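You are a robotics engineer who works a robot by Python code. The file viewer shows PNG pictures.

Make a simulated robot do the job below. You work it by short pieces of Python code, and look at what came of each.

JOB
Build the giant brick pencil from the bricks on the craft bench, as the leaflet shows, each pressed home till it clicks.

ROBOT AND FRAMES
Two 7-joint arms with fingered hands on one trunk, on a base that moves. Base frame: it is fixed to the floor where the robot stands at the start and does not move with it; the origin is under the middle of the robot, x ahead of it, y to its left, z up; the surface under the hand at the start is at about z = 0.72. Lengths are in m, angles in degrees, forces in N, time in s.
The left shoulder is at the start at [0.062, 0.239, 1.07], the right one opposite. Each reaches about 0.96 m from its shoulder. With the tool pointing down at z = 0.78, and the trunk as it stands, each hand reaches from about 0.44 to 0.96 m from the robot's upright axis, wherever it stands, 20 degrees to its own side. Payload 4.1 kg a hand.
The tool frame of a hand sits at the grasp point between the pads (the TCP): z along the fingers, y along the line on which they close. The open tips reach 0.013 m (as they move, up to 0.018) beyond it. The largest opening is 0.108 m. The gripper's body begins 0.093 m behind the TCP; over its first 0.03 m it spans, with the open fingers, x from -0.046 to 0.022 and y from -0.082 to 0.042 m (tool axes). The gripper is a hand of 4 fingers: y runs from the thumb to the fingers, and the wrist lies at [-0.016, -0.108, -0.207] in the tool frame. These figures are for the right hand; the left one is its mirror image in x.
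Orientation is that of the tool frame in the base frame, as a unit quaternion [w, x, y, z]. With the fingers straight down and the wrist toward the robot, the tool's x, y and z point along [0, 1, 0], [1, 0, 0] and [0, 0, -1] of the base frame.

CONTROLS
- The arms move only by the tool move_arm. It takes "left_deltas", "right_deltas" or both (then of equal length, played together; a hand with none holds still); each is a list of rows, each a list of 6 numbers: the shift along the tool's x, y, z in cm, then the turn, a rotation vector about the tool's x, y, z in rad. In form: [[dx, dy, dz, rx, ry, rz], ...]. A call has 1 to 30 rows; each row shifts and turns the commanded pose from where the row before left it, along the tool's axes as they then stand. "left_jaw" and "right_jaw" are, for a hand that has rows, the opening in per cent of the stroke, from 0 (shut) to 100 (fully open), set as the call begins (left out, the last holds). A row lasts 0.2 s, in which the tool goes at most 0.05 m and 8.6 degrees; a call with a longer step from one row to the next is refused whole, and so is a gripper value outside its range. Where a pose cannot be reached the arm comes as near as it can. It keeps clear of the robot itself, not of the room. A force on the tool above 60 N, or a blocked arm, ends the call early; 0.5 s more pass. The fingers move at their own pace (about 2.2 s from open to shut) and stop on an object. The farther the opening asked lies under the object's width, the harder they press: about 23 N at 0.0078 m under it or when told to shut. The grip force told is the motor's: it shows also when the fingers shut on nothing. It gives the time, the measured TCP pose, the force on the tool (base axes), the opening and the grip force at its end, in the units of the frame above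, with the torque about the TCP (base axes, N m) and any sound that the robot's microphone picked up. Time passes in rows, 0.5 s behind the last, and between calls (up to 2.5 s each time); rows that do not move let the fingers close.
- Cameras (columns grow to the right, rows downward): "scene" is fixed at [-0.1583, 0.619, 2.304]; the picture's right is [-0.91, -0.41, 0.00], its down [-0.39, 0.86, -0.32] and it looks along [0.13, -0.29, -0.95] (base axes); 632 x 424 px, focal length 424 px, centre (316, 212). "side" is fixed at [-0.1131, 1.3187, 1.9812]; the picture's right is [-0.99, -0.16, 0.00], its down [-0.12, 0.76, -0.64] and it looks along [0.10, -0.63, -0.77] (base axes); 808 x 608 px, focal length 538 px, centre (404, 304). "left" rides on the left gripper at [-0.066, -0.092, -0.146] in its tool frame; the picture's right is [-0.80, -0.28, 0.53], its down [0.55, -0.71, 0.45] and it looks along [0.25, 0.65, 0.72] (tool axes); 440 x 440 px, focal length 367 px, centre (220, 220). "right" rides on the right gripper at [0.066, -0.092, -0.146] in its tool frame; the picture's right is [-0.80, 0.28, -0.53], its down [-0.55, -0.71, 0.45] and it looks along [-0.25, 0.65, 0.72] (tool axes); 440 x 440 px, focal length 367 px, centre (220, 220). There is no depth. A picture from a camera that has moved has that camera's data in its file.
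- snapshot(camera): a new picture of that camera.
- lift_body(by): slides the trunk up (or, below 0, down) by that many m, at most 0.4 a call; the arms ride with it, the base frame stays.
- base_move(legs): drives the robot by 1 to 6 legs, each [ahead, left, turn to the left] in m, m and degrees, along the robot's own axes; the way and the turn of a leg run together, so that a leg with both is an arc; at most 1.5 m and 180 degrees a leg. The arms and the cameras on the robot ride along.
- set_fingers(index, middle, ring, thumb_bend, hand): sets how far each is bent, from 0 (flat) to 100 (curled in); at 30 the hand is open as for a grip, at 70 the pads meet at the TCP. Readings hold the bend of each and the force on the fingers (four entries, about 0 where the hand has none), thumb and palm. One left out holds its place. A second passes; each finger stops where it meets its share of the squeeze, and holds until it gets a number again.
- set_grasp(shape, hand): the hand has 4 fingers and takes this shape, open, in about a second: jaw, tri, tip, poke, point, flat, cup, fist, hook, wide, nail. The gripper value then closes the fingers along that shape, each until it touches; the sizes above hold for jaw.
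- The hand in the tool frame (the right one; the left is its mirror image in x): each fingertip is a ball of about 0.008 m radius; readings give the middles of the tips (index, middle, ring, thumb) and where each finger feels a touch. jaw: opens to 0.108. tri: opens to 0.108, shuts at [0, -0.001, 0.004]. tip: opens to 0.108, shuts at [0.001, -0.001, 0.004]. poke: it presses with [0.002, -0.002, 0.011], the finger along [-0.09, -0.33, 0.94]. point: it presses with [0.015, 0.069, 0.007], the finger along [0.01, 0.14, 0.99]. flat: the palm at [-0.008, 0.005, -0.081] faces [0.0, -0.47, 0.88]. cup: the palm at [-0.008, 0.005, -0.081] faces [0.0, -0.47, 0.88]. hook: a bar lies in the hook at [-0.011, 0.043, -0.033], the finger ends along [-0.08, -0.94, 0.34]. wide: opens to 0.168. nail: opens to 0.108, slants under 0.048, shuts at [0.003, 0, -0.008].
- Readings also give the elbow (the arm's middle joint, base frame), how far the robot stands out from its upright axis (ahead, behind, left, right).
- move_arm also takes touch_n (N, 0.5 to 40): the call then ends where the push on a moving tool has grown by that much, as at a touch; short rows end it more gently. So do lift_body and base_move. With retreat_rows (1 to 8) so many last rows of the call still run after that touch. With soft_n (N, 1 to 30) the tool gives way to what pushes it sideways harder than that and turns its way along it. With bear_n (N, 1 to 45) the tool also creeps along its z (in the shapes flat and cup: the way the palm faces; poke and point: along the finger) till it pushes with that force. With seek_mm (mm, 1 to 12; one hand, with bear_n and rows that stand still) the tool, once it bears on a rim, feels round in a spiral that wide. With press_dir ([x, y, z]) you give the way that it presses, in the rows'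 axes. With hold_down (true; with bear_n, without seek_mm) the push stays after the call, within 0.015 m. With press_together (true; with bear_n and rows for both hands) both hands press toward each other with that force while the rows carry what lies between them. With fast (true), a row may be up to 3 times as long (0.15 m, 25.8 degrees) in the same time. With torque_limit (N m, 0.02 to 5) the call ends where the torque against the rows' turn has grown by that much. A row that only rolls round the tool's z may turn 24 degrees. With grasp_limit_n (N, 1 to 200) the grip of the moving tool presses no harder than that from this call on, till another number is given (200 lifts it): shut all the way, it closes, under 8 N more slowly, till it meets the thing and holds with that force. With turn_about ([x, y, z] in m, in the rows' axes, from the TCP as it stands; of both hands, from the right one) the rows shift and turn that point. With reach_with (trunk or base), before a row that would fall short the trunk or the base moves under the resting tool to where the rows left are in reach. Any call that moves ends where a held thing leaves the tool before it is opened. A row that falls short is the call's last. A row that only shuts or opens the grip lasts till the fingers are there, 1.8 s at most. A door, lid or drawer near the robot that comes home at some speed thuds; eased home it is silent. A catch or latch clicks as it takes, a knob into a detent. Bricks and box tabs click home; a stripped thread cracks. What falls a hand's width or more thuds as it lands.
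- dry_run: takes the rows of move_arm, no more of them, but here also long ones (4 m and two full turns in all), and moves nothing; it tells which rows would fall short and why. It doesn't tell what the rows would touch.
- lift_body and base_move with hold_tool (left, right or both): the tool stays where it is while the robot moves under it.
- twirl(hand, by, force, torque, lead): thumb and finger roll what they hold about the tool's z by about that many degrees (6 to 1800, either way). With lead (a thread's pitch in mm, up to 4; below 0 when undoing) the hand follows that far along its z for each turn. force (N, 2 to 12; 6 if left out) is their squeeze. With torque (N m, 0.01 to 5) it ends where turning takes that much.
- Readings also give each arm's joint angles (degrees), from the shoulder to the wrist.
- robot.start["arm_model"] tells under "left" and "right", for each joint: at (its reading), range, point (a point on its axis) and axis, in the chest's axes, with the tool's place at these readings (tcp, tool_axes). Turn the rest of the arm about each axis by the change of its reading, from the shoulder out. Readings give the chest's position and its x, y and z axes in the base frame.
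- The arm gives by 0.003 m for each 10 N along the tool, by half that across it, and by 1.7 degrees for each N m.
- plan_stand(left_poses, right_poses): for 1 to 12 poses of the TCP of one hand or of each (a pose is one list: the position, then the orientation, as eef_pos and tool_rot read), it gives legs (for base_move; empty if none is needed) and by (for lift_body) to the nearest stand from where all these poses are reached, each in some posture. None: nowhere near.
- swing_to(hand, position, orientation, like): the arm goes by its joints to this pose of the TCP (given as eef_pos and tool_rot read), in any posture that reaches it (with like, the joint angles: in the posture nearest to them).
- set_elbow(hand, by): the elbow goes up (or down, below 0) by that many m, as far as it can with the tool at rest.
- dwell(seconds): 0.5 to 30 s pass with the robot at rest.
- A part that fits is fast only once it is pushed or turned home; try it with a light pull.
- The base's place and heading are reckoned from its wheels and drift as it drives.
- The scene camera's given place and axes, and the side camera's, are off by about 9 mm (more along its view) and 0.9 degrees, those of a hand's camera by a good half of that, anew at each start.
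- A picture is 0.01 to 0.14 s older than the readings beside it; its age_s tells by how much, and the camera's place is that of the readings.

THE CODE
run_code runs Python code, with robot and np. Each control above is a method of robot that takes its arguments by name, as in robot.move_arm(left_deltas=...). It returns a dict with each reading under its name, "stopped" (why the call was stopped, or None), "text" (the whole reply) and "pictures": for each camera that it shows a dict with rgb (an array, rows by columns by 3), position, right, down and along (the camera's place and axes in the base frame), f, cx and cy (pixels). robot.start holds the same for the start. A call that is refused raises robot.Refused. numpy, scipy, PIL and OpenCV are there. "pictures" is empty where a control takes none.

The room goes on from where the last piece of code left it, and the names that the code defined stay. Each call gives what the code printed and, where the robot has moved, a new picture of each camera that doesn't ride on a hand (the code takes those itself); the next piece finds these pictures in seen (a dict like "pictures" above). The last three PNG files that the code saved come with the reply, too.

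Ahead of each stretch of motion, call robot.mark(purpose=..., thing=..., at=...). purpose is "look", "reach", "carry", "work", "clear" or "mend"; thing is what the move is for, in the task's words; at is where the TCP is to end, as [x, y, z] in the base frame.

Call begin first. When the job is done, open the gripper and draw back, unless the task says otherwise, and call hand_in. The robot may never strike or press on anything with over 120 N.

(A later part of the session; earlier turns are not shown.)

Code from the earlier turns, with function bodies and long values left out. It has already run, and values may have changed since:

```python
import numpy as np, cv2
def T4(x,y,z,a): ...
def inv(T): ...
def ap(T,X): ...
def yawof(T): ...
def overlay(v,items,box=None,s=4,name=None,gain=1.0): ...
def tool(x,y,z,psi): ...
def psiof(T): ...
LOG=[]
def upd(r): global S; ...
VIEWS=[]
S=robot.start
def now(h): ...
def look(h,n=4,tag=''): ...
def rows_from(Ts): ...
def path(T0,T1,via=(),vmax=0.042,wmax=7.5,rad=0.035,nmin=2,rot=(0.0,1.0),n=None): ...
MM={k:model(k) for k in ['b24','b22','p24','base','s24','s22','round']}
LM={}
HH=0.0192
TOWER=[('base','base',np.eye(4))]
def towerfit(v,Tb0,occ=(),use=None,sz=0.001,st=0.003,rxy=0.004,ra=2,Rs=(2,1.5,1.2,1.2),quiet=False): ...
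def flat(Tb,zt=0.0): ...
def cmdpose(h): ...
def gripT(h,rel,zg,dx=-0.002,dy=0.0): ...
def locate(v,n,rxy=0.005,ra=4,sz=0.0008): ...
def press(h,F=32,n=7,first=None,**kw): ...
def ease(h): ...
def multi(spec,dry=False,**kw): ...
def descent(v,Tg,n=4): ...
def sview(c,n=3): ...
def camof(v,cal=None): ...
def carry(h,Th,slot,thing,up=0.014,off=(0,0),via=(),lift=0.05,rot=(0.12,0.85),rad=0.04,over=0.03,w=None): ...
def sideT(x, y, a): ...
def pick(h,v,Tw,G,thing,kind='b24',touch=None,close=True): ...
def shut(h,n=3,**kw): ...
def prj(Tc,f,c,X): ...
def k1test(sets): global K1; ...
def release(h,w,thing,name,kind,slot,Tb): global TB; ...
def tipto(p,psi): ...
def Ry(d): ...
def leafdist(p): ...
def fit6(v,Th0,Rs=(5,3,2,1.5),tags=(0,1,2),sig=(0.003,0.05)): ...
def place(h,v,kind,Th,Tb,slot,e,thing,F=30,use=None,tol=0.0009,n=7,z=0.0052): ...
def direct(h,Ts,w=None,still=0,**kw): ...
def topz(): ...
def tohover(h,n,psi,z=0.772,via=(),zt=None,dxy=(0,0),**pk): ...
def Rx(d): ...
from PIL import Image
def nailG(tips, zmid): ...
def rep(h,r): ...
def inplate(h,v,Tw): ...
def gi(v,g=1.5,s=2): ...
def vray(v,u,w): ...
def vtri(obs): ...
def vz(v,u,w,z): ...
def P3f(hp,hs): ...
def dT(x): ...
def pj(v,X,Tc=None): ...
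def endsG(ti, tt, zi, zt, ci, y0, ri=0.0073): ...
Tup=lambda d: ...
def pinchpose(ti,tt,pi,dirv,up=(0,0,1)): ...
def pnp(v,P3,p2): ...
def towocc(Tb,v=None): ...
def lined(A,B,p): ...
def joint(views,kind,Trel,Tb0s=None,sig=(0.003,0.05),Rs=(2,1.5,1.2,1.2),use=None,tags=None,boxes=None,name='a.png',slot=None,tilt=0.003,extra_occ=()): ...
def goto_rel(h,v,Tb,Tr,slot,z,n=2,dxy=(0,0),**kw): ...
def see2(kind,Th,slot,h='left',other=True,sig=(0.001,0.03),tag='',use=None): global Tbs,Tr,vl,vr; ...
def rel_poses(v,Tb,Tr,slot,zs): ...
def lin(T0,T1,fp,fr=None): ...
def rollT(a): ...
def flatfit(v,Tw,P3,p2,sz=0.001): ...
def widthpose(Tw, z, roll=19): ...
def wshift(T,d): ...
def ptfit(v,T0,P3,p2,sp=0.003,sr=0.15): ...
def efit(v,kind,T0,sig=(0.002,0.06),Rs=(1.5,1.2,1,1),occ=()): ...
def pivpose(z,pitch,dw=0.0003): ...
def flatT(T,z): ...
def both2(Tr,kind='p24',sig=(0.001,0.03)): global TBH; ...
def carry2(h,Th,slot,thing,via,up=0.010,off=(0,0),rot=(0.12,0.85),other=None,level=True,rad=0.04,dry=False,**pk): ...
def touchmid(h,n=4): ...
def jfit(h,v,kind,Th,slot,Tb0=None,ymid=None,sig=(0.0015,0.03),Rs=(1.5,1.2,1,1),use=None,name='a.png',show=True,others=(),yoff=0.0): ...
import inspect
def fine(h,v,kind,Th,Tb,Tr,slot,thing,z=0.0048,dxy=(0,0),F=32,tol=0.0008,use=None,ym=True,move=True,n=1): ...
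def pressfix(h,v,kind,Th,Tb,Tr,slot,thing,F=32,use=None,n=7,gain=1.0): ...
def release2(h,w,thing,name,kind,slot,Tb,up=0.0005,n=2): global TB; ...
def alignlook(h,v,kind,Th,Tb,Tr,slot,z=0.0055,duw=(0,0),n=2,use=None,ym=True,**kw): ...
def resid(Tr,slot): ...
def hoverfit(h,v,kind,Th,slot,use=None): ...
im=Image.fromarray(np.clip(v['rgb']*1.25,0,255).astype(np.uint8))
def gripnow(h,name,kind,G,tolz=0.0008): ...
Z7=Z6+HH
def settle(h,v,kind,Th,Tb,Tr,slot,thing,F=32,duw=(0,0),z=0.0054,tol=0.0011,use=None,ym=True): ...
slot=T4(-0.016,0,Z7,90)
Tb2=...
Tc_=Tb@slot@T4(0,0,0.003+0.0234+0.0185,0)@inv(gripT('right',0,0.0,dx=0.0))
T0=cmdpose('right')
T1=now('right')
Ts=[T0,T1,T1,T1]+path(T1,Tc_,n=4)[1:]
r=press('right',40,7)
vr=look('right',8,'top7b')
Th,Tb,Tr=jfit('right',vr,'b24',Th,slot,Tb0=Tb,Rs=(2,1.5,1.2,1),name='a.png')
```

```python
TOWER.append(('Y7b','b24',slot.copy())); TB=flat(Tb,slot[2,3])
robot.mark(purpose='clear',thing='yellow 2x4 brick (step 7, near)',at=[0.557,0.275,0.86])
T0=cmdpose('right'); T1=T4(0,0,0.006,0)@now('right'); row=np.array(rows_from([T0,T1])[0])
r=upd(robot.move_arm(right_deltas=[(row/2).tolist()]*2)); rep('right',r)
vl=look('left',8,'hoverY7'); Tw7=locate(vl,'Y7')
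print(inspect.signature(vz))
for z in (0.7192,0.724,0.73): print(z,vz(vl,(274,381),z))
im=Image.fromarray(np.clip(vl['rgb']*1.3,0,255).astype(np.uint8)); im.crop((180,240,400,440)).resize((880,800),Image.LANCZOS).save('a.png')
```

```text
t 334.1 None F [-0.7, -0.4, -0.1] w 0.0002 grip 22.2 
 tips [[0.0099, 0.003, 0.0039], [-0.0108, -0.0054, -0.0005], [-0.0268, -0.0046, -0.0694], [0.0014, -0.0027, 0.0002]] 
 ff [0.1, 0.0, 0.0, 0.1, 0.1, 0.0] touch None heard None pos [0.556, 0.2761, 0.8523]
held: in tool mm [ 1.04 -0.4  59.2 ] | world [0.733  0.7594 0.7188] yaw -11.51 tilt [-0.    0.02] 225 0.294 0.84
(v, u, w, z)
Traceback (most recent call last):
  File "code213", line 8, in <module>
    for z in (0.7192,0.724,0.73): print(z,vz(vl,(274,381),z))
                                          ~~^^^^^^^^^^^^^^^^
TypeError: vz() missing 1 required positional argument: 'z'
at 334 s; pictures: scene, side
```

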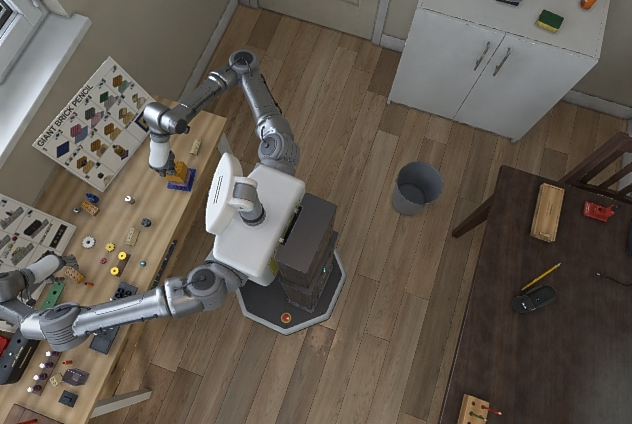

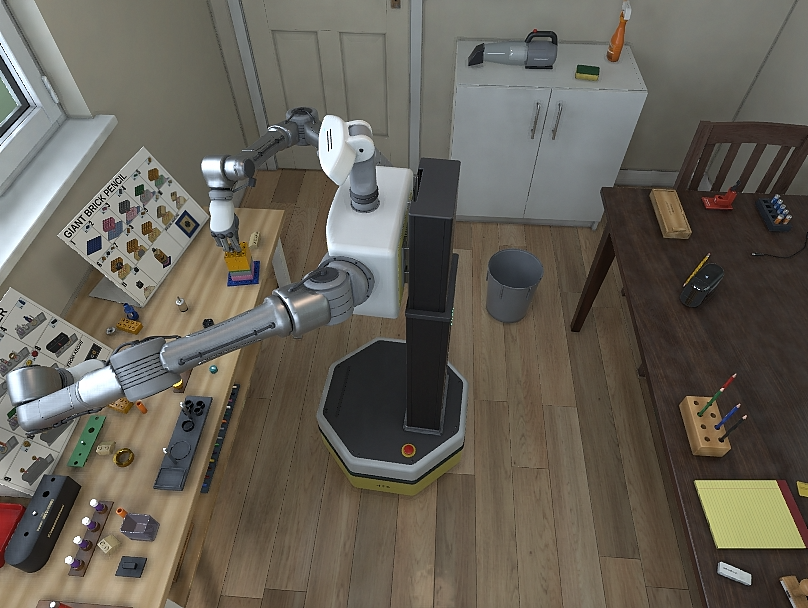

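```python
for z in (0.7192,0.724,0.73): print(z,vz(vl,274,381,z))
im=Image.fromarray(np.clip(vl['rgb']*1.3,0,255).astype(np.uint8)); im.crop((180,240,400,440)).resize((880,800),Image.LANCZOS).save('b.png')
vr=look('right',8,'after7b')
Tb,its=towerfit(vr,TB,rxy=0.02,ra=12)
overlay(vr,its,box=(0,0,440,440),s=2,name='a.png',gain=1.4)
```

```text
0.7192 [0.74800364 0.79693358 0.7192    ]
0.724 [0.74662128 0.79866482 0.724     ]
0.73 [0.74489332 0.80082886 0.73      ]
tower top [0.5705 0.2592 0.8287] dz mm -0.22 yaw 15.65 tilt [ 0.17 -0.02] 977 0.336 0.8
at 334 s; pictures: b.png, a.png
```

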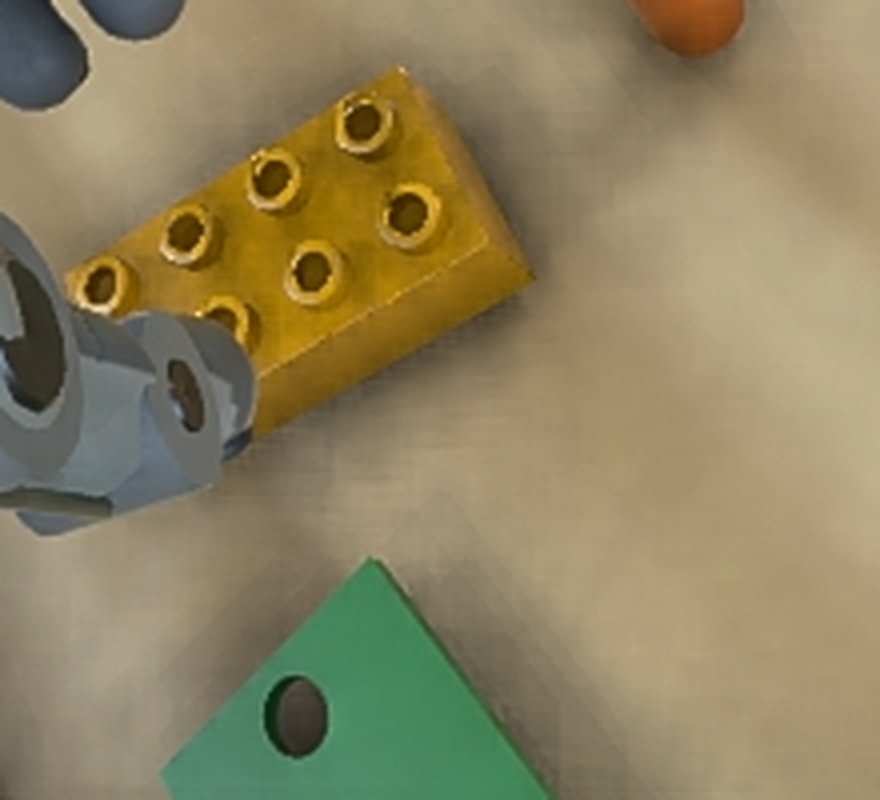

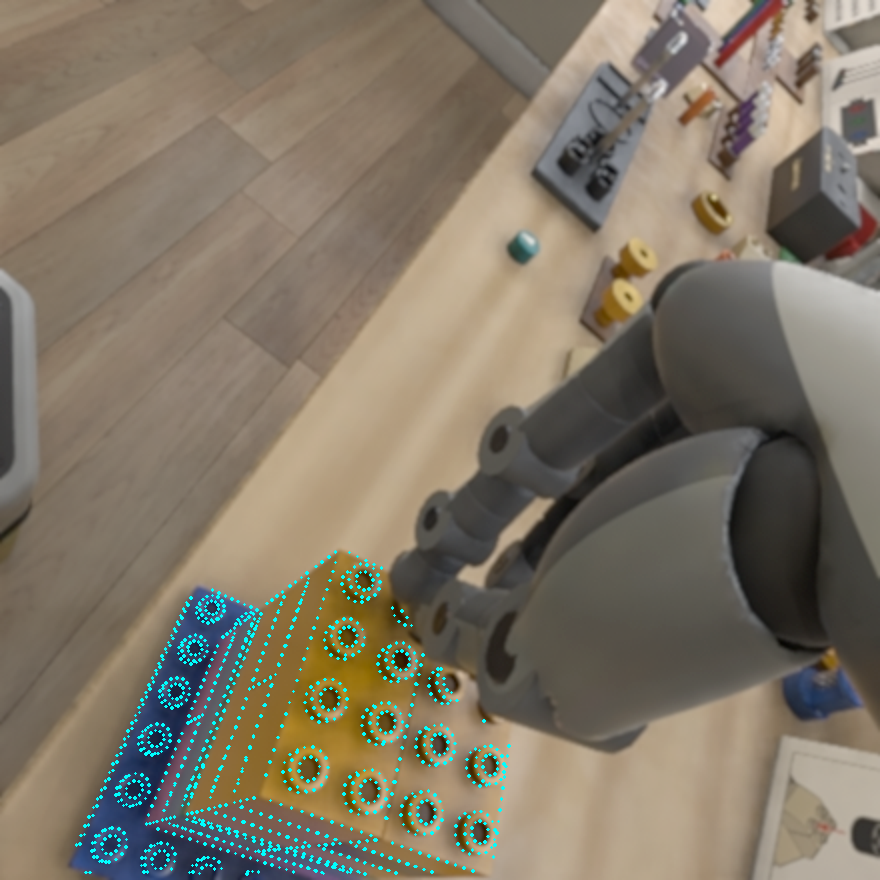

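```python
TB=flat(Tb,slot[2,3]); print(TB[:3,3].round(4),yawof(TB))
T0=now('right'); q=LM['T1']
TsR=path(T0,tool(q[0]-0.002,q[1],0.772,q[3]),via=[[T0[0,3],T0[1,3],0.868],[0.578,0.135,0.85]],rad=0.014,rot=(0.18,0.9),vmax=0.04)
print([np.round(T[:3,3],3).tolist()+[round(psiof(T))] for T in TsR])
G7=gripT('left',90,0.0200,dx=-0.0012); Tg=Tw7@inv(G7); print(Tg[:3,3].round(4),psiof(Tg)); assert abs(psiof(Tg)+101)<3
TsL=[vl['tl']]*(len(TsR)-6)+descent(vl,Tg,n=5)
robot.mark(purpose='reach',thing='yellow 2x4 brick (step 8); tan 2x4 slope',at=[float(x) for x in Tg[:3,3]])
r=multi({'left':(TsL,None),'right':(TsR,0.077)})
vr=look('right',8,'hoverT1'); TwT1=locate(vr,'T1')
overlay(vr,[(camof(vr),TwT1,MM['s24'])],box=(0,0,440,440),s=2,name='b.png',gain=1.2)
if r and not r['stopped']: vl,ThL=gripnow('left','Y7','b24',G7)
```

```text
[0.5705 0.2592 0.7201] 15.651157339348583
[[0.559, 0.276, 0.853, 99], [0.559, 0.272, 0.865, 99], [0.563, 0.242, 0.864, 99], [0.568, 0.207, 0.859, 99], [0.573, 0.172, 0.855, 99], [0.578, 0.138, 0.847, 99], [0.579, 0.127, 0.814, 99], [0.58, 0.121, 0.784, 99], [0.58, 0.118, 0.772, 99]]
[0.7319 0.7596 0.7388] -101.50578650640126
left rows 8 t 336.2 pos [0.7338 0.7596 0.7378] err mm [ 2. -0. -1.] psi -101.64 tilt [-0.07 -0.2 ] F [0.1, 0.4, 0.2] w 0.0416 q [  79.   58. -122.   49.  -11.   74.   54.]
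right rows 8 t 336.2 pos [0.5762 0.1192 0.7699] err mm [-3.6  1.4 -2.1] psi 99.25 tilt [-0.14 -0.08] F [0.1, -0.8, 0.3] w 0.0783 q [ 43.  72. -46. 120. 107. -65. -51.]
stop None heard None
held: in tool mm [-6.2  -2.47 50.28] | world [0.5826 0.1177 0.7196] yaw 99.47 tilt [-0.   -0.02] 178 0.276 0.84
held: in tool mm [ 0.86  0.45 18.56] | world [0.7346 0.7589 0.7192] yaw -11.61 tilt [-0.01  0.04] 207 0.304 0.8
tips in plate [[-9.3, -27.3, 14.6], [7.7, -27.5, 14.4], [0.4, 29.5, 15.8]]
left over (tool mm) [-0.3  0.5 -1.4]
t 337.7 None F [-0.9, -0.6, 0.2] w 0.0245 grip 22.7 
 tips [[-0.01, 0.0187, 0.0039], [0.0089, 0.0193, 0.0043], [0.0276, -0.0078, -0.0652], [0.0012, -0.0217, 0.0026]] 
 ff [10.8, 10.7, 0.1, 0.0, 21.6, 0.0] touch [[-0.0103, 0.0143, 0.0034], [0.0087, 0.0147, 0.0042], None, [0.0012, -0.017, 0.0028]] heard None pos [0.732, 0.7589, 0.7394]
held: in tool mm [ 0.82 -0.82 21.05] | world [0.7342 0.759  0.7196] yaw -11.36 tilt [-0.13  0.29] 190 0.245 0.86
tips in plate [[-10.8, -19.5, 17.2], [8.1, -20.2, 16.7], [0.6, 20.9, 18.5]]
touch in plate [[-11.1, -15.1, 17.7], [7.9, -15.6, 16.8], [0.6, 16.2, 18.3]]
at 338 s; pictures: scene, side, b.png, a.png
```

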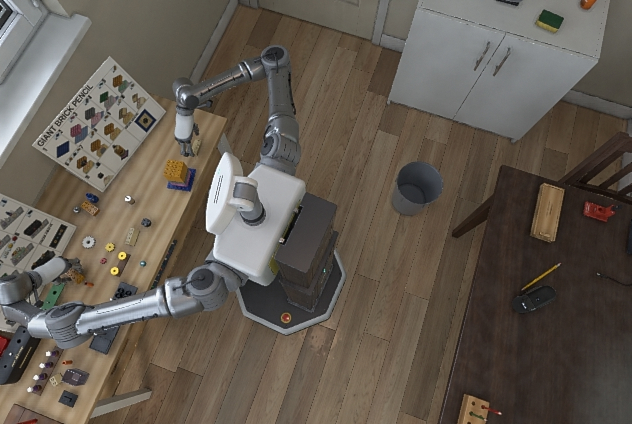

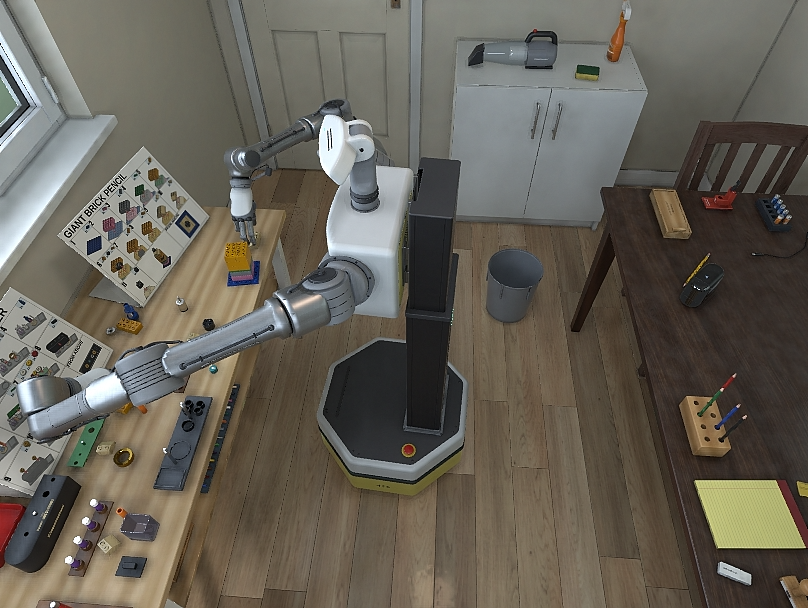

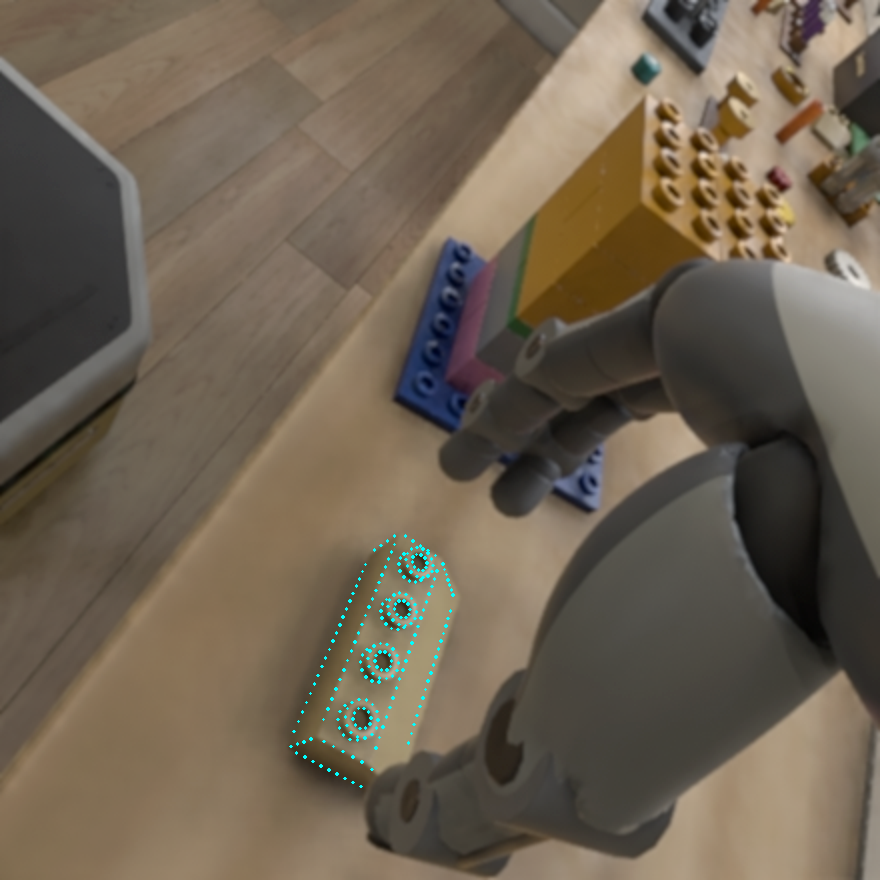

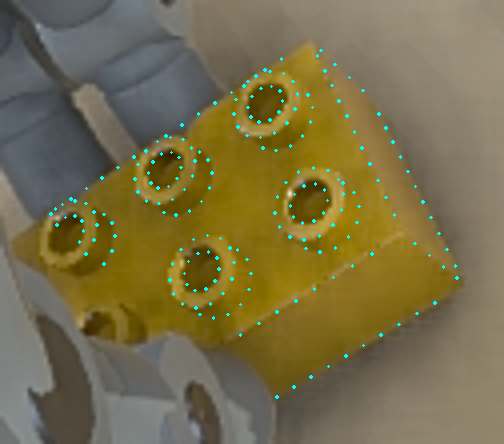

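```python
Z8=Z7+HH; slot=T4(0,-0.016,Z8,0)
T0=now('left')
via=[[T0[0,3],T0[1,3],0.776],[0.728,0.66,0.782],[0.70,0.54,0.79],[0.645,0.44,0.818],[0.585,0.335,0.872]]
vr=look('right',6,'hoverT1'); TwT1=locate(vr,'T1')
GT1=gripT('right',0,0.0170,dx=-0.0032); Tg=TwT1@inv(GT1); print(Tg[:3,3].round(4),psiof(Tg),(inv(TwT1)@Tg)[:3,3].round(4))
TsR=descent(vr,Tg,n=7)
carry2('left',ThL,slot,'yellow 2x4 brick (step 8)',via,up=0.009,rad=0.035,dry=True,vmax=0.03,rot=(0.3,0.85),other={'right':(TsR,None)})
```

```text
held: in tool mm [-5.98 -2.55 50.72] | world [0.5827 0.1177 0.7195] yaw 99.42 tilt [-0.   -0.02] 174 0.25 0.82
[0.5795 0.1172 0.7365] 99.42418514737408 [0.     0.0032 0.017 ]
[[0.733, 0.758, 0.741, -102], [0.733, 0.758, 0.751, -102], [0.733, 0.747, 0.772, -102], [0.731, 0.719, 0.778, -102], [0.73, 0.69, 0.78, -102], [0.727, 0.661, 0.782, -102], [0.721, 0.632, 0.784, -102], [0.715, 0.604, 0.786, -101], [0.708, 0.575, 0.788, -99], [0.7, 0.547, 0.791, -97], [0.689, 0.521, 0.796, -94], [0.676, 0.496, 0.802, -92], [0.662, 0.471, 0.809, -89], [0.649, 0.447, 0.817, -87], [0.635, 0.423, 0.827, -85], [0.622, 0.399, 0.839, -82], [0.609, 0.376, 0.851, -80], [0.596, 0.353, 0.862, -77], [0.586, 0.327, 0.87, -75], [0.581, 0.298, 0.873, -75], [0.577, 0.269, 0.874, -75], [0.575, 0.246, 0.868, -75], [0.574, 0.243, 0.859, -75]]
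every row is in reach
left fingertips at the last pose, as now bent (base frame): [[0.568, 0.221, 0.852], [0.587, 0.226, 0.852], [0.597, 0.257, 0.921], [0.568, 0.264, 0.853]]
right fingertips at the last pose, as now bent (base frame): [[0.563, 0.159, 0.732], [0.582, 0.163, 0.732], [0.608, 0.112, 0.796], [0.593, 0.071, 0.733]]
at 338 s; pictures: scene, side
```

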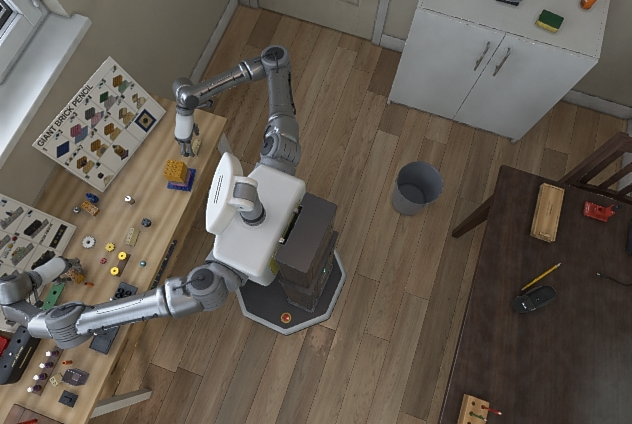

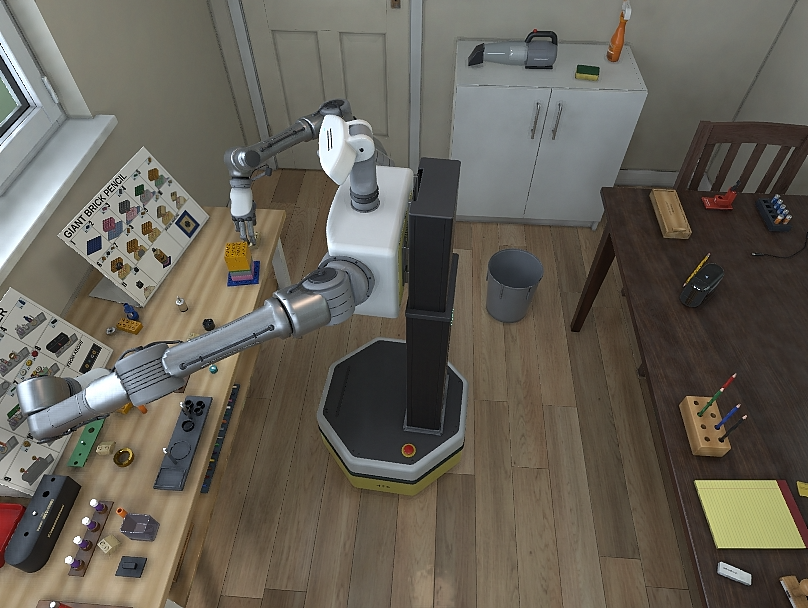

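```python
vl=carry2('left',ThL,slot,'yellow 2x4 brick (step 8)',via,up=0.009,rad=0.035,vmax=0.03,rot=(0.3,0.85),other={'right':(TsR,None)})
ThL,Tb,Tr=hoverfit('left',vl,'b24',ThL,slot)
```

```text
[[0.733, 0.758, 0.741, -102], [0.733, 0.758, 0.751, -102], [0.733, 0.747, 0.772, -102], [0.731, 0.719, 0.778, -102], [0.73, 0.69, 0.78, -102], [0.727, 0.661, 0.782, -102], [0.721, 0.632, 0.784, -102], [0.715, 0.604, 0.786, -101], [0.708, 0.575, 0.788, -99], [0.7, 0.547, 0.791, -97], [0.689, 0.521, 0.796, -94], [0.676, 0.496, 0.802, -92], [0.662, 0.471, 0.809, -89], [0.649, 0.447, 0.817, -87], [0.635, 0.423, 0.827, -85], [0.622, 0.399, 0.839, -82], [0.609, 0.376, 0.851, -80], [0.596, 0.353, 0.862, -77], [0.586, 0.327, 0.87, -75], [0.581, 0.298, 0.873, -75], [0.577, 0.269, 0.874, -75], [0.575, 0.246, 0.868, -75], [0.574, 0.243, 0.859, -75]]
left rows 22 t 343.3 pos [0.5735 0.2407 0.8581] err mm [-0.9 -2.1 -0.9] psi -74.74 tilt [ 0.18 -0.18] F [1.1, -0.7, 0.0] w 0.0235 q [ 121.   29. -128.  109.   -4.   -0.  123.]
right rows 22 t 343.3 pos [0.582  0.1163 0.736 ] err mm [ 2.5 -0.9 -0.6] psi 99.7 tilt [0.23 0.32] F [-0.9, 0.5, 0.5] w 0.0783 q [ 41.  70. -48. 117. 105. -64. -54.]
stop None heard None
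ff [11.0, 10.8, 0.1, 0.0, 21.5, 0.1]
held: in tool mm [ 0.63 -1.62 20.51] | world [0.5737 0.2423 0.8376] yaw 15.18 tilt [-0.04 -0.21] 187 0.281 0.8
tower top [0.5691 0.2602 0.8274] dz mm -1.46 yaw 15.67 tilt [ 0.06 -0.13] 978 0.308 0.79
brick vs its place: mm [-0.34 -2.43 10.19] deg [ 0.05 -0.12 -0.49]
in tool [ 0.6 -1.6 20.6] | tower [0.5691 0.2603 0.7182] 15.71 | du,dw,dz [-0.47 -2.31 10.56] deg [ 0.11 -0.1  -0.55] 1205 0.288 0.83
in tool [ 0.5 -1.8 20.3] | tower [0.5691 0.2603 0.7181] 15.72 | du,dw,dz [-0.61 -1.97 11.02] deg [ 0.19 -0.15 -0.41] 1207 0.286 0.82
t 343.3 None F [1.1, -0.7, 0.0] w 0.0235 grip 23.0 
 tips [[-0.01, 0.0187, 0.0039], [0.0089, 0.0193, 0.0043], [0.0268, -0.0038, -0.0715], [0.0012, -0.0217, 0.0026]] 
 ff [11.0, 10.8, 0.1, 0.0, 21.5, 0.1] touch [[-0.0097, 0.0142, 0.0038], [0.009, 0.0139, 0.004], None, [0.001, -0.0173, 0.0031]] heard None pos [0.5724, 0.2411, 0.8591]
at 343 s; pictures: scene, side, a.png
```

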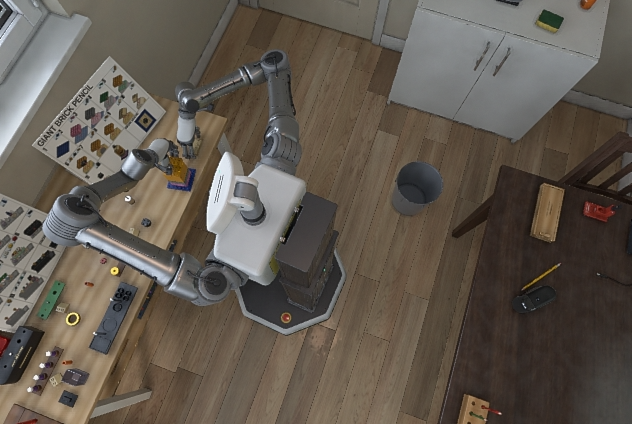

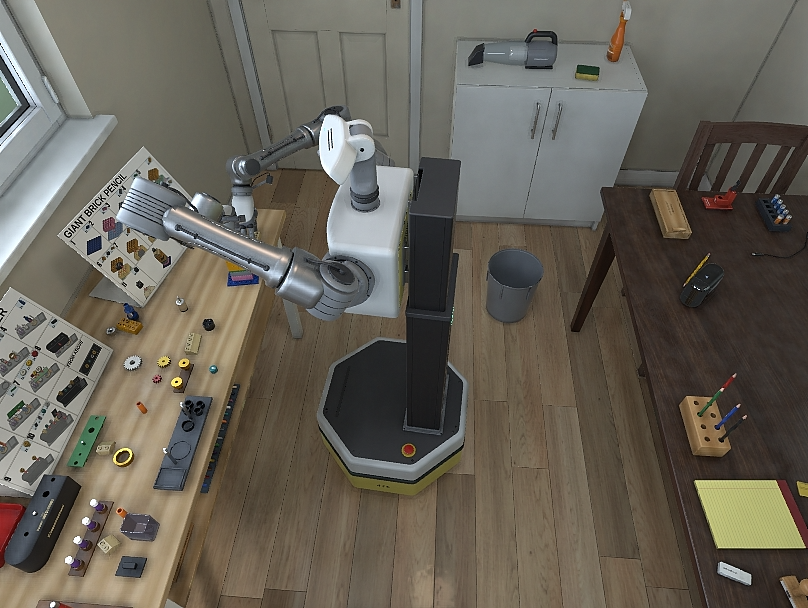

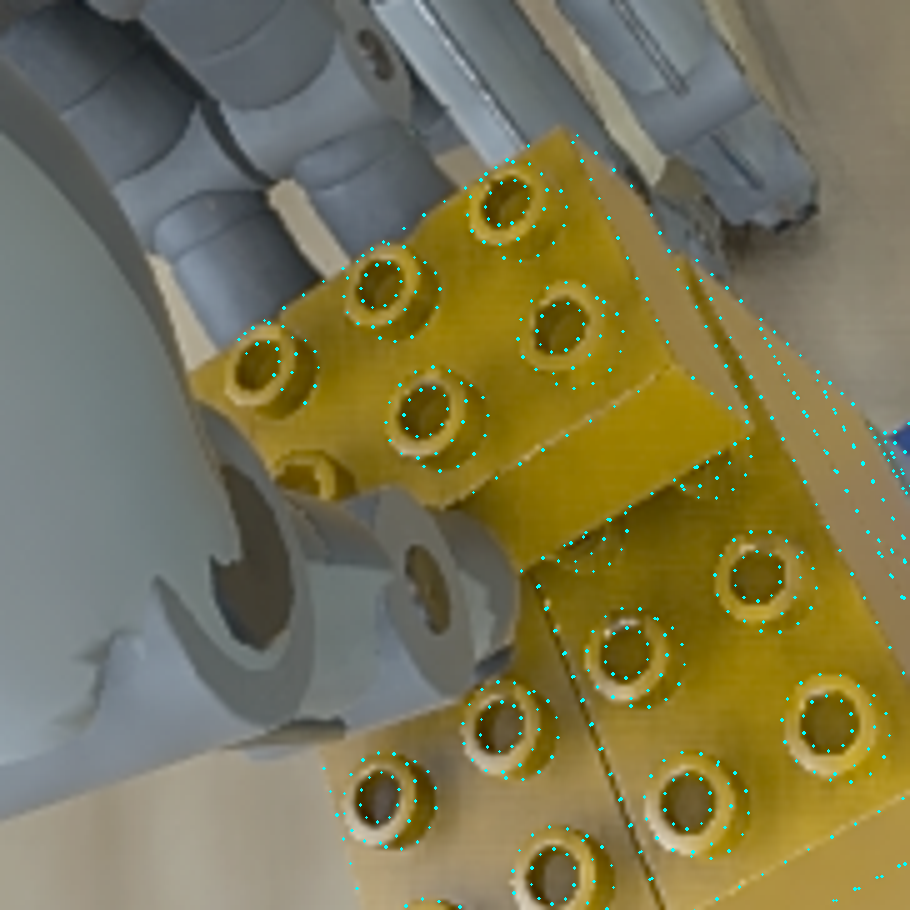

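```python
vl,ThL,Tb,Tr,ok=settle('left',vl,'b24',ThL,Tb,Tr,slot,'yellow 2x4 brick (step 8)',F=32,duw=(-0.0002,-0.0007),z=0.0056,tol=0.0008); print(ok); rep('left',S)
```

```text
left rows 2 t 344.2 pos [0.5741 0.2434 0.8522] psi -73.74 F [-1.0, -0.4, -1.0] w 0.0235 stop None heard None
in tool [ 0.7 -1.5 20.7] | tower [0.5696 0.2617 0.7176] 15.83 | du,dw,dz [ 0.09 -1.08  5.15] deg [ 0.33 -0.04  0.35] 1179 0.259 0.84
F [-1.0, -0.4, -1.0] ff [10.9, 10.7, 0.1, 0.0, 21.4, 0.0]
left rows 1 t 344.9 pos [0.5733 0.245  0.8533] psi -74.16 F [-0.5, -1.0, 0.3] w 0.0235 stop None heard None
in tool [ 0.8 -1.4 20.8] | tower [0.5685 0.2614 0.7193] 15.88 | du,dw,dz [0.49 0.33 4.44] deg [-0.2  -0.14 -0.29] 1163 0.285 0.83
F [-0.5, -1.0, 0.3] ff [11.0, 10.9, 0.0, 0.0, 21.3, 0.0]
press t 346.8 HEARD click F [-3.4, 1.8, 30.5] M [0.17, 0.07, 0.03] ff [12.9, 12.1, 0.0, 0.0, 31.4, 0.0] touch [[-0.0109, 0.0138, 0.0042], [0.0096, 0.0136, 0.0032], None, [0.0011, -0.0185, 0.0026]] None
in tool [ 0.8 -2.4 18.2] | tower [0.5704 0.2618 0.7197] 16.03 | du,dw,dz [ 0.12 -0.44  0.06] deg [-0.58 -0.03 -0.51] 1123 0.274 0.85
True
t 346.8 None F [-3.4, 1.8, 30.5] w 0.026 grip 23.2 
 tips [[-0.0097, 0.0176, 0.0028], [0.0096, 0.0182, 0.0025], [0.0268, -0.0038, -0.0715], [0.0013, -0.0224, 0.0021]] 
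 ff [12.9, 12.1, 0.0, 0.0, 31.4, 0.0] touch [[-0.0109, 0.0138, 0.0042], [0.0096, 0.0136, 0.0032], None, [0.0011, -0.0185, 0.0026]] heard click pos [0.5748, 0.2442, 0.8447]
at 347 s; pictures: scene, side, a.png, b.png
```

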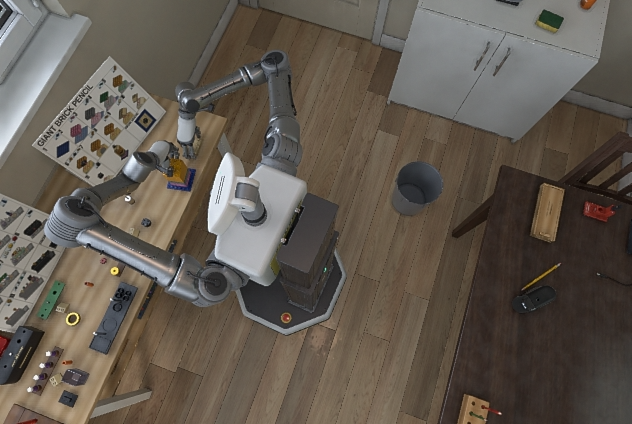

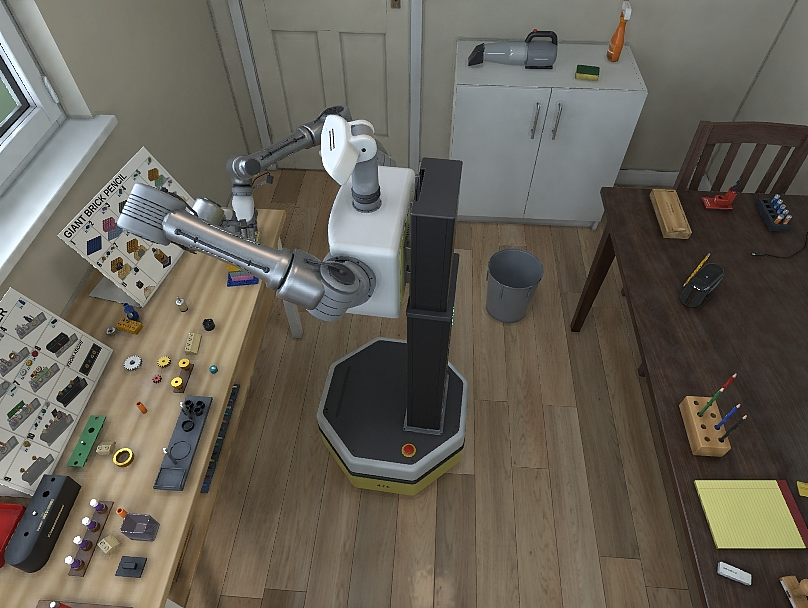

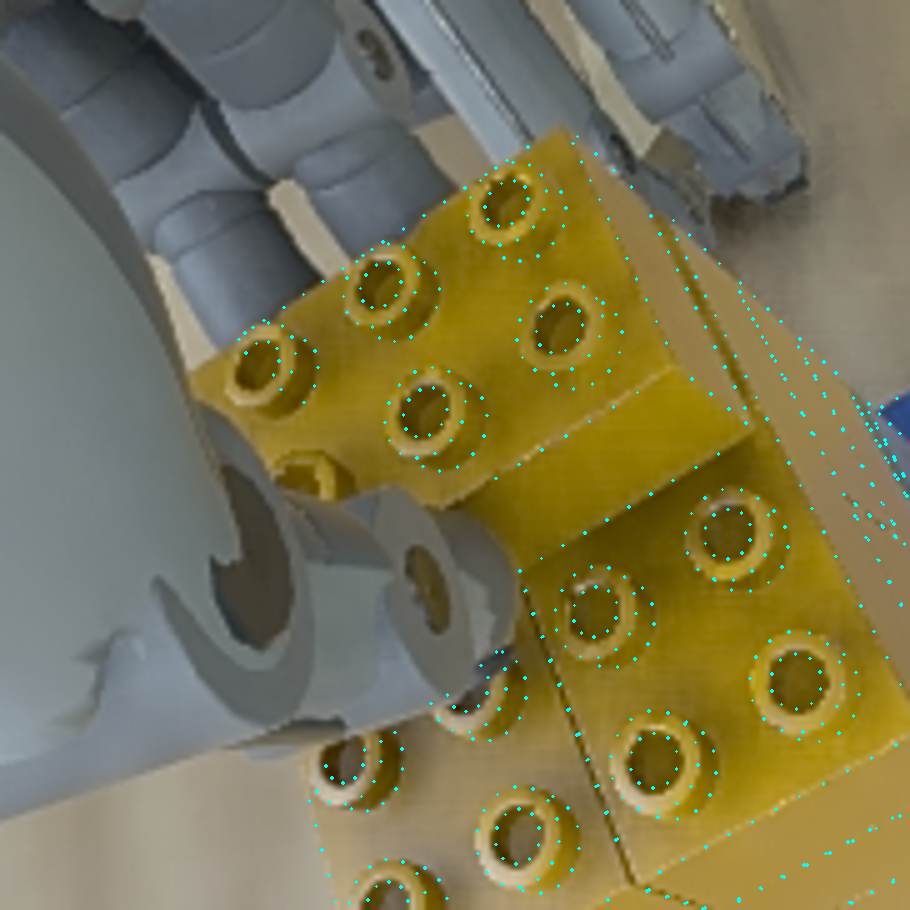

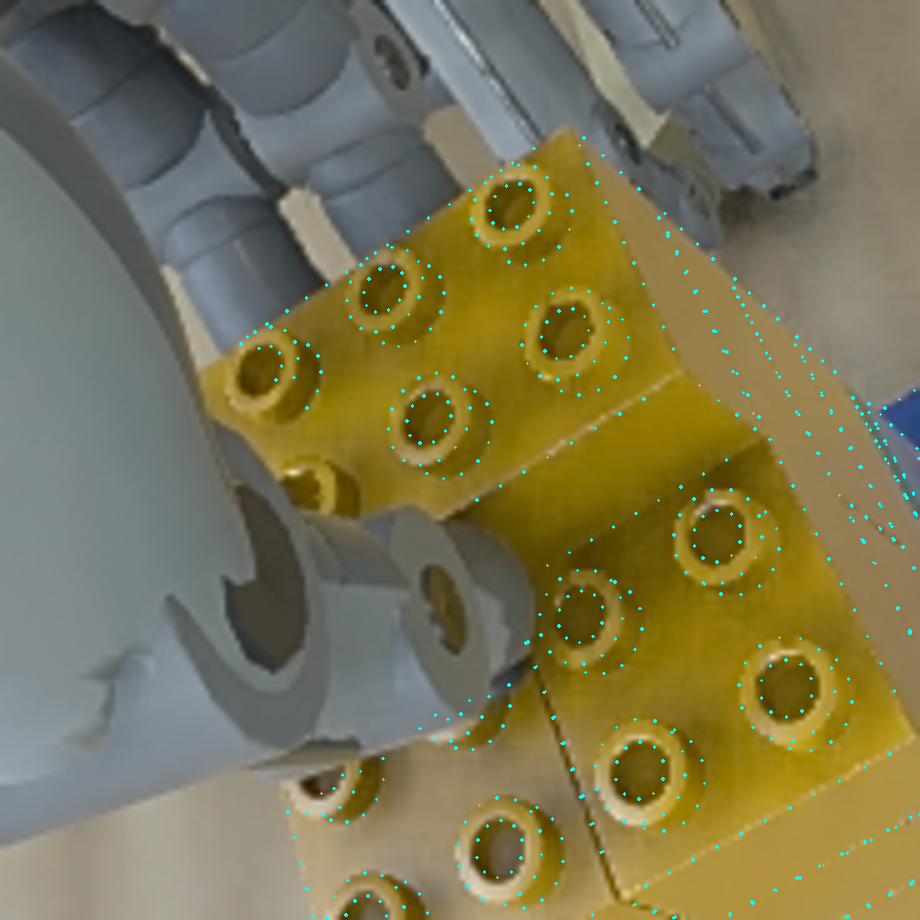

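```python
vl=release2('left',0.040,'yellow 2x4 brick (step 8)','Y8a','b24',slot,Tb)
print(TB[:3,3].round(4),yawof(TB),topz())
T0=now('left'); q=LM['Y6b']; print(q)
TsL=path(T0,tool(q[0]-0.001,q[1],0.780,q[3]),via=[[T0[0,3],T0[1,3],0.888],[0.77,0.505,0.835],[0.82,0.519,0.815]],rad=0.014,rot=(0.15,0.8),vmax=0.042,wmax=8)
print([np.round(T[:3,3],3).tolist()+[round(psiof(T))] for T in TsL])
robot.mark(purpose='reach',thing='yellow 2x4 brick (step 8, second)',at=[float(q[0]),float(q[1]),0.735])
r=multi({'left':(TsL,0.074)})
vl=look('left',8,'hoverY6'); Tw6=locate(vl,'Y6b')
overlay(vl,[(camof(vl),Tw6,MM['b24'])],box=(0,0,440,440),s=2,name='b.png',gain=1.4)
```

```text
ease [-0.044 -0.032 -1.484  0.     0.     0.   ] F [0.5, -1.5, 1.1] [11.1, 11.2, 0.0, 0.0, 21.4, 0.1] None None
open t 349.2 w 0.0418 F [0.0, 0.3, -1.0] [0.0, 0.0, 0.0, 0.0, 0.1, 0.0] None
tower top [0.5689 0.2628 0.8477] dz mm -0.41 yaw 15.86 tilt [-0.03  0.16] 436 0.35 0.77
[0.569  0.2628 0.7201] 15.855077962358584 0.8526
[ 0.8236678   0.51849126  0.         -9.59381627]
[[0.573, 0.245, 0.847, -74], [0.573, 0.245, 0.861, -74], [0.581, 0.256, 0.886, -74], [0.603, 0.285, 0.88, -70], [0.624, 0.312, 0.874, -63], [0.645, 0.34, 0.869, -55], [0.665, 0.367, 0.863, -47], [0.686, 0.394, 0.858, -40], [0.707, 0.422, 0.852, -32], [0.728, 0.449, 0.846, -24], [0.748, 0.476, 0.841, -17], [0.77, 0.503, 0.835, -10], [0.806, 0.515, 0.821, -10], [0.822, 0.519, 0.794, -10], [0.823, 0.518, 0.78, -10]]
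left rows 14 t 353.1 pos [0.8228 0.5192 0.78  ] err mm [ 0.1  0.7 -0. ] psi -9.68 tilt [-0.19  0.  ] F [1.0, 0.1, -0.9] w 0.0721 q [ 105.   43. -135.   96.   44.  -24.  105.]
stop None heard None
held: in tool mm [-0.46  2.81 60.63] | world [0.8253 0.5183 0.7193] yaw -9.44 tilt [0.01 0.  ] 327 0.26 0.85
at 353 s; pictures: scene, side, a.png, b.png
```

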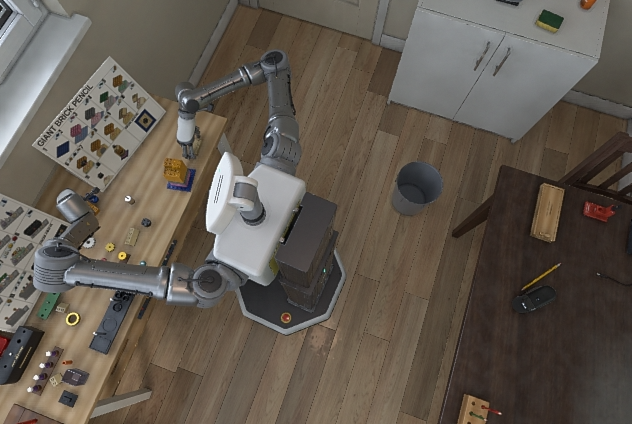

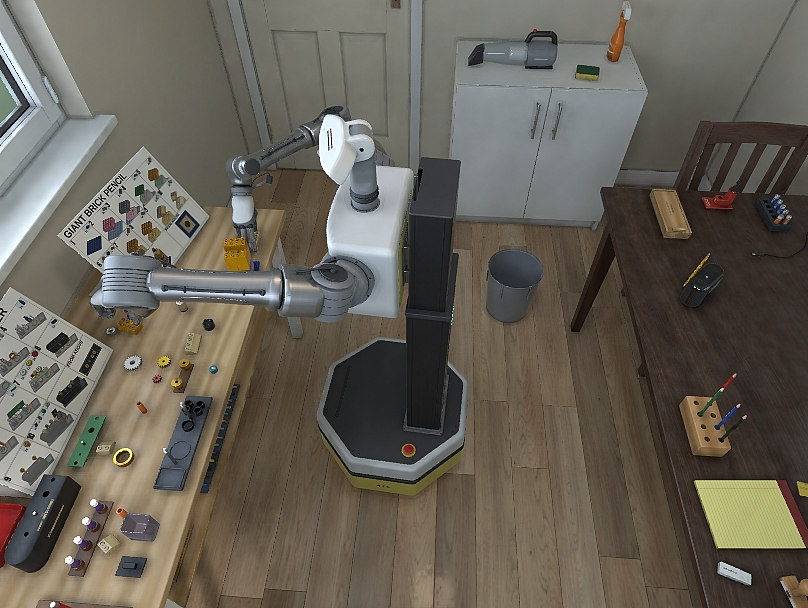

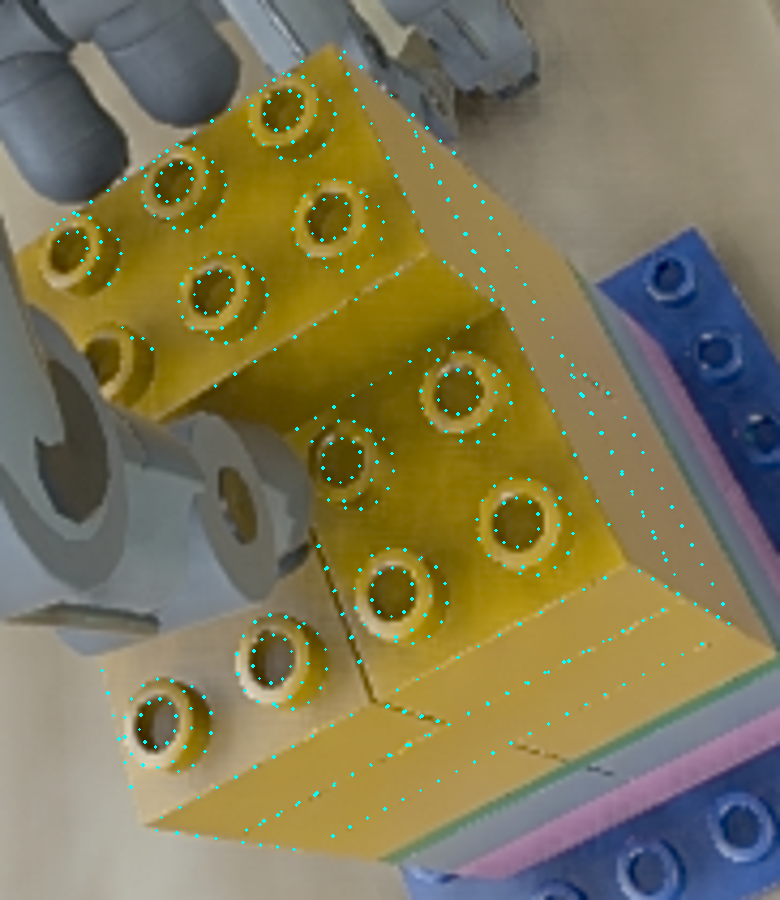

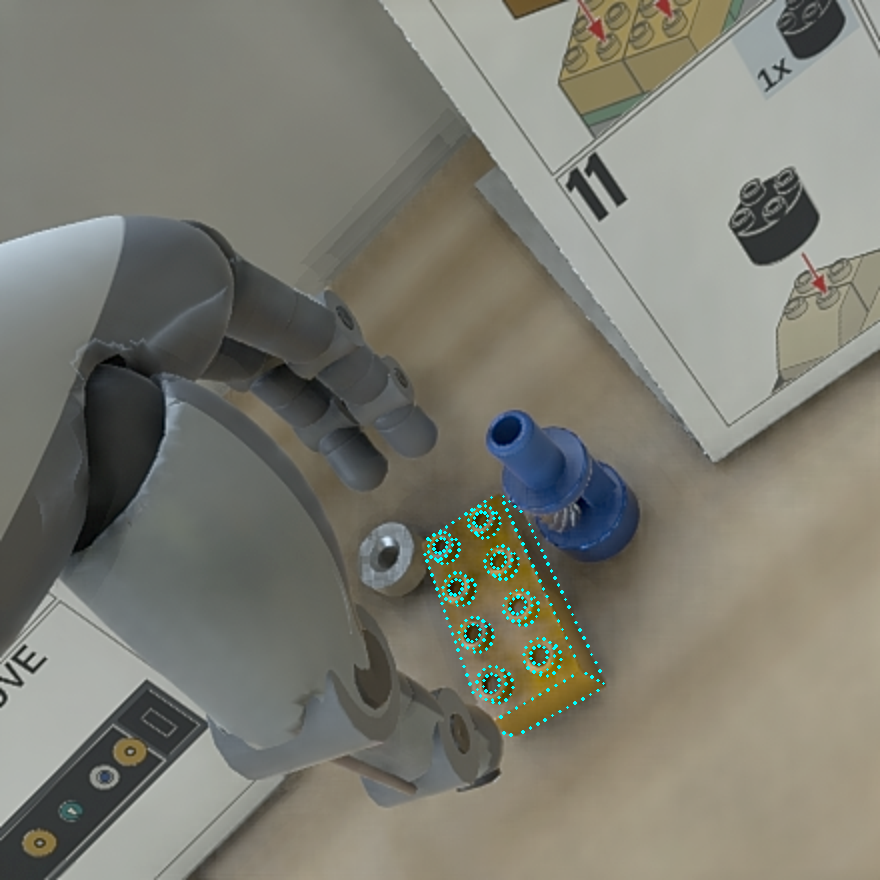

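```python
va=[v for v in VIEWS if v.get('tag')=='hoverY22'][-1]
G6=gripT('left',0,0.0155,dx=-0.0008); Tg=Tw6@inv(G6)
for nm,p,q in [('nut',(216,242),(194,278)),('blue',(275,137),(253.5,215))]:
    X=vtri([(va,*p),(vl,*q)]); print(nm,X)
    X=np.array(X[0] if isinstance(X,tuple) else X); print(' in tool at grip',ap(inv(Tg),X[None])[0].round(4))
print(np.linalg.norm(vz(vl,179.5,278,0.733)-vz(vl,208,276,0.733)))
```

```text
nut [0.87107896 0.54414243 0.72977936]
 in tool at grip [0.0338 0.0409 0.0051]
blue [0.83487062 0.47971866 0.78047155]
 in tool at grip [-0.0357  0.0158 -0.0456]
0.024936157482614095
at 353 s; pictures: none, as the robot has not moved
```

```python
G6=gripT('left',0,0.0158,dx=-0.0012); Tg=Tw6@inv(G6); TsL=descent(vl,Tg,n=6)
print([np.round(T[:3,3],4).tolist() for T in TsL])
r=multi({'left':(TsL,0.076)})
if r and not r['stopped']: vl,ThL=gripnow('left','Y6b','b24',gripT('left',0,0.0150,dx=-0.001))
```

```text
[[0.8228, 0.5192, 0.78], [0.8234, 0.5187, 0.7765], [0.8246, 0.5176, 0.7679], [0.8251, 0.5171, 0.7577], [0.8251, 0.5171, 0.7474], [0.8251, 0.5171, 0.7387], [0.8251, 0.5171, 0.7351]]
left rows 6 t 354.7 pos [0.8234 0.5176 0.7341] err mm [-1.7  0.4 -1.1] psi -9.71 tilt [-0.14 -0.  ] F [-0.1, 0.2, 0.8] w 0.0752 q [  96.   43. -127.   92.   41.  -28.  102.]
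stop None heard None
held: in tool mm [ 0.91 -0.22 14.35] | world [0.8233 0.5185 0.7197] yaw -9.42 tilt [-0.02  0.  ] 256 0.243 0.83
tips in plate [[46.3, -11.3, 9.5], [44.8, 8.3, 10.0], [-46.5, 3.7, 12.2]]
touch in plate [[45.5, 12.4, 1.1]]
left over (tool mm) [-0.1 -0.2 -0.6]
t 357.2 None F [-0.5, -0.3, 0.9] w 0.0532 grip 22.9 
 tips [[-0.0092, 0.035, 0.0038], [0.0095, 0.0358, 0.0039], [0.027, -0.0047, -0.0711], [0.0034, -0.037, 0.0033]] 
 ff [12.3, 11.0, 0.1, 0.1, 22.8, 0.1] touch [[-0.0096, 0.0307, 0.0047], [0.0098, 0.0312, 0.0041], None, [0.0038, -0.0331, 0.003]] heard None pos [0.823, 0.5165, 0.7334]
held: in tool mm [ 0.56 -1.1  14.33] | world [0.8221 0.5184 0.7198] yaw -10.11 tilt [0.03 0.1 ] 226 0.249 0.84
tips in plate [[36.2, -9.5, 10.5], [36.9, 9.2, 10.4], [-35.9, 2.6, 11.1]]
touch in plate [[31.9, -10.0, 9.6], [32.3, 9.4, 10.2], [-32.0, 3.0, 11.4]]
at 357 s; pictures: scene, side, a.png
```

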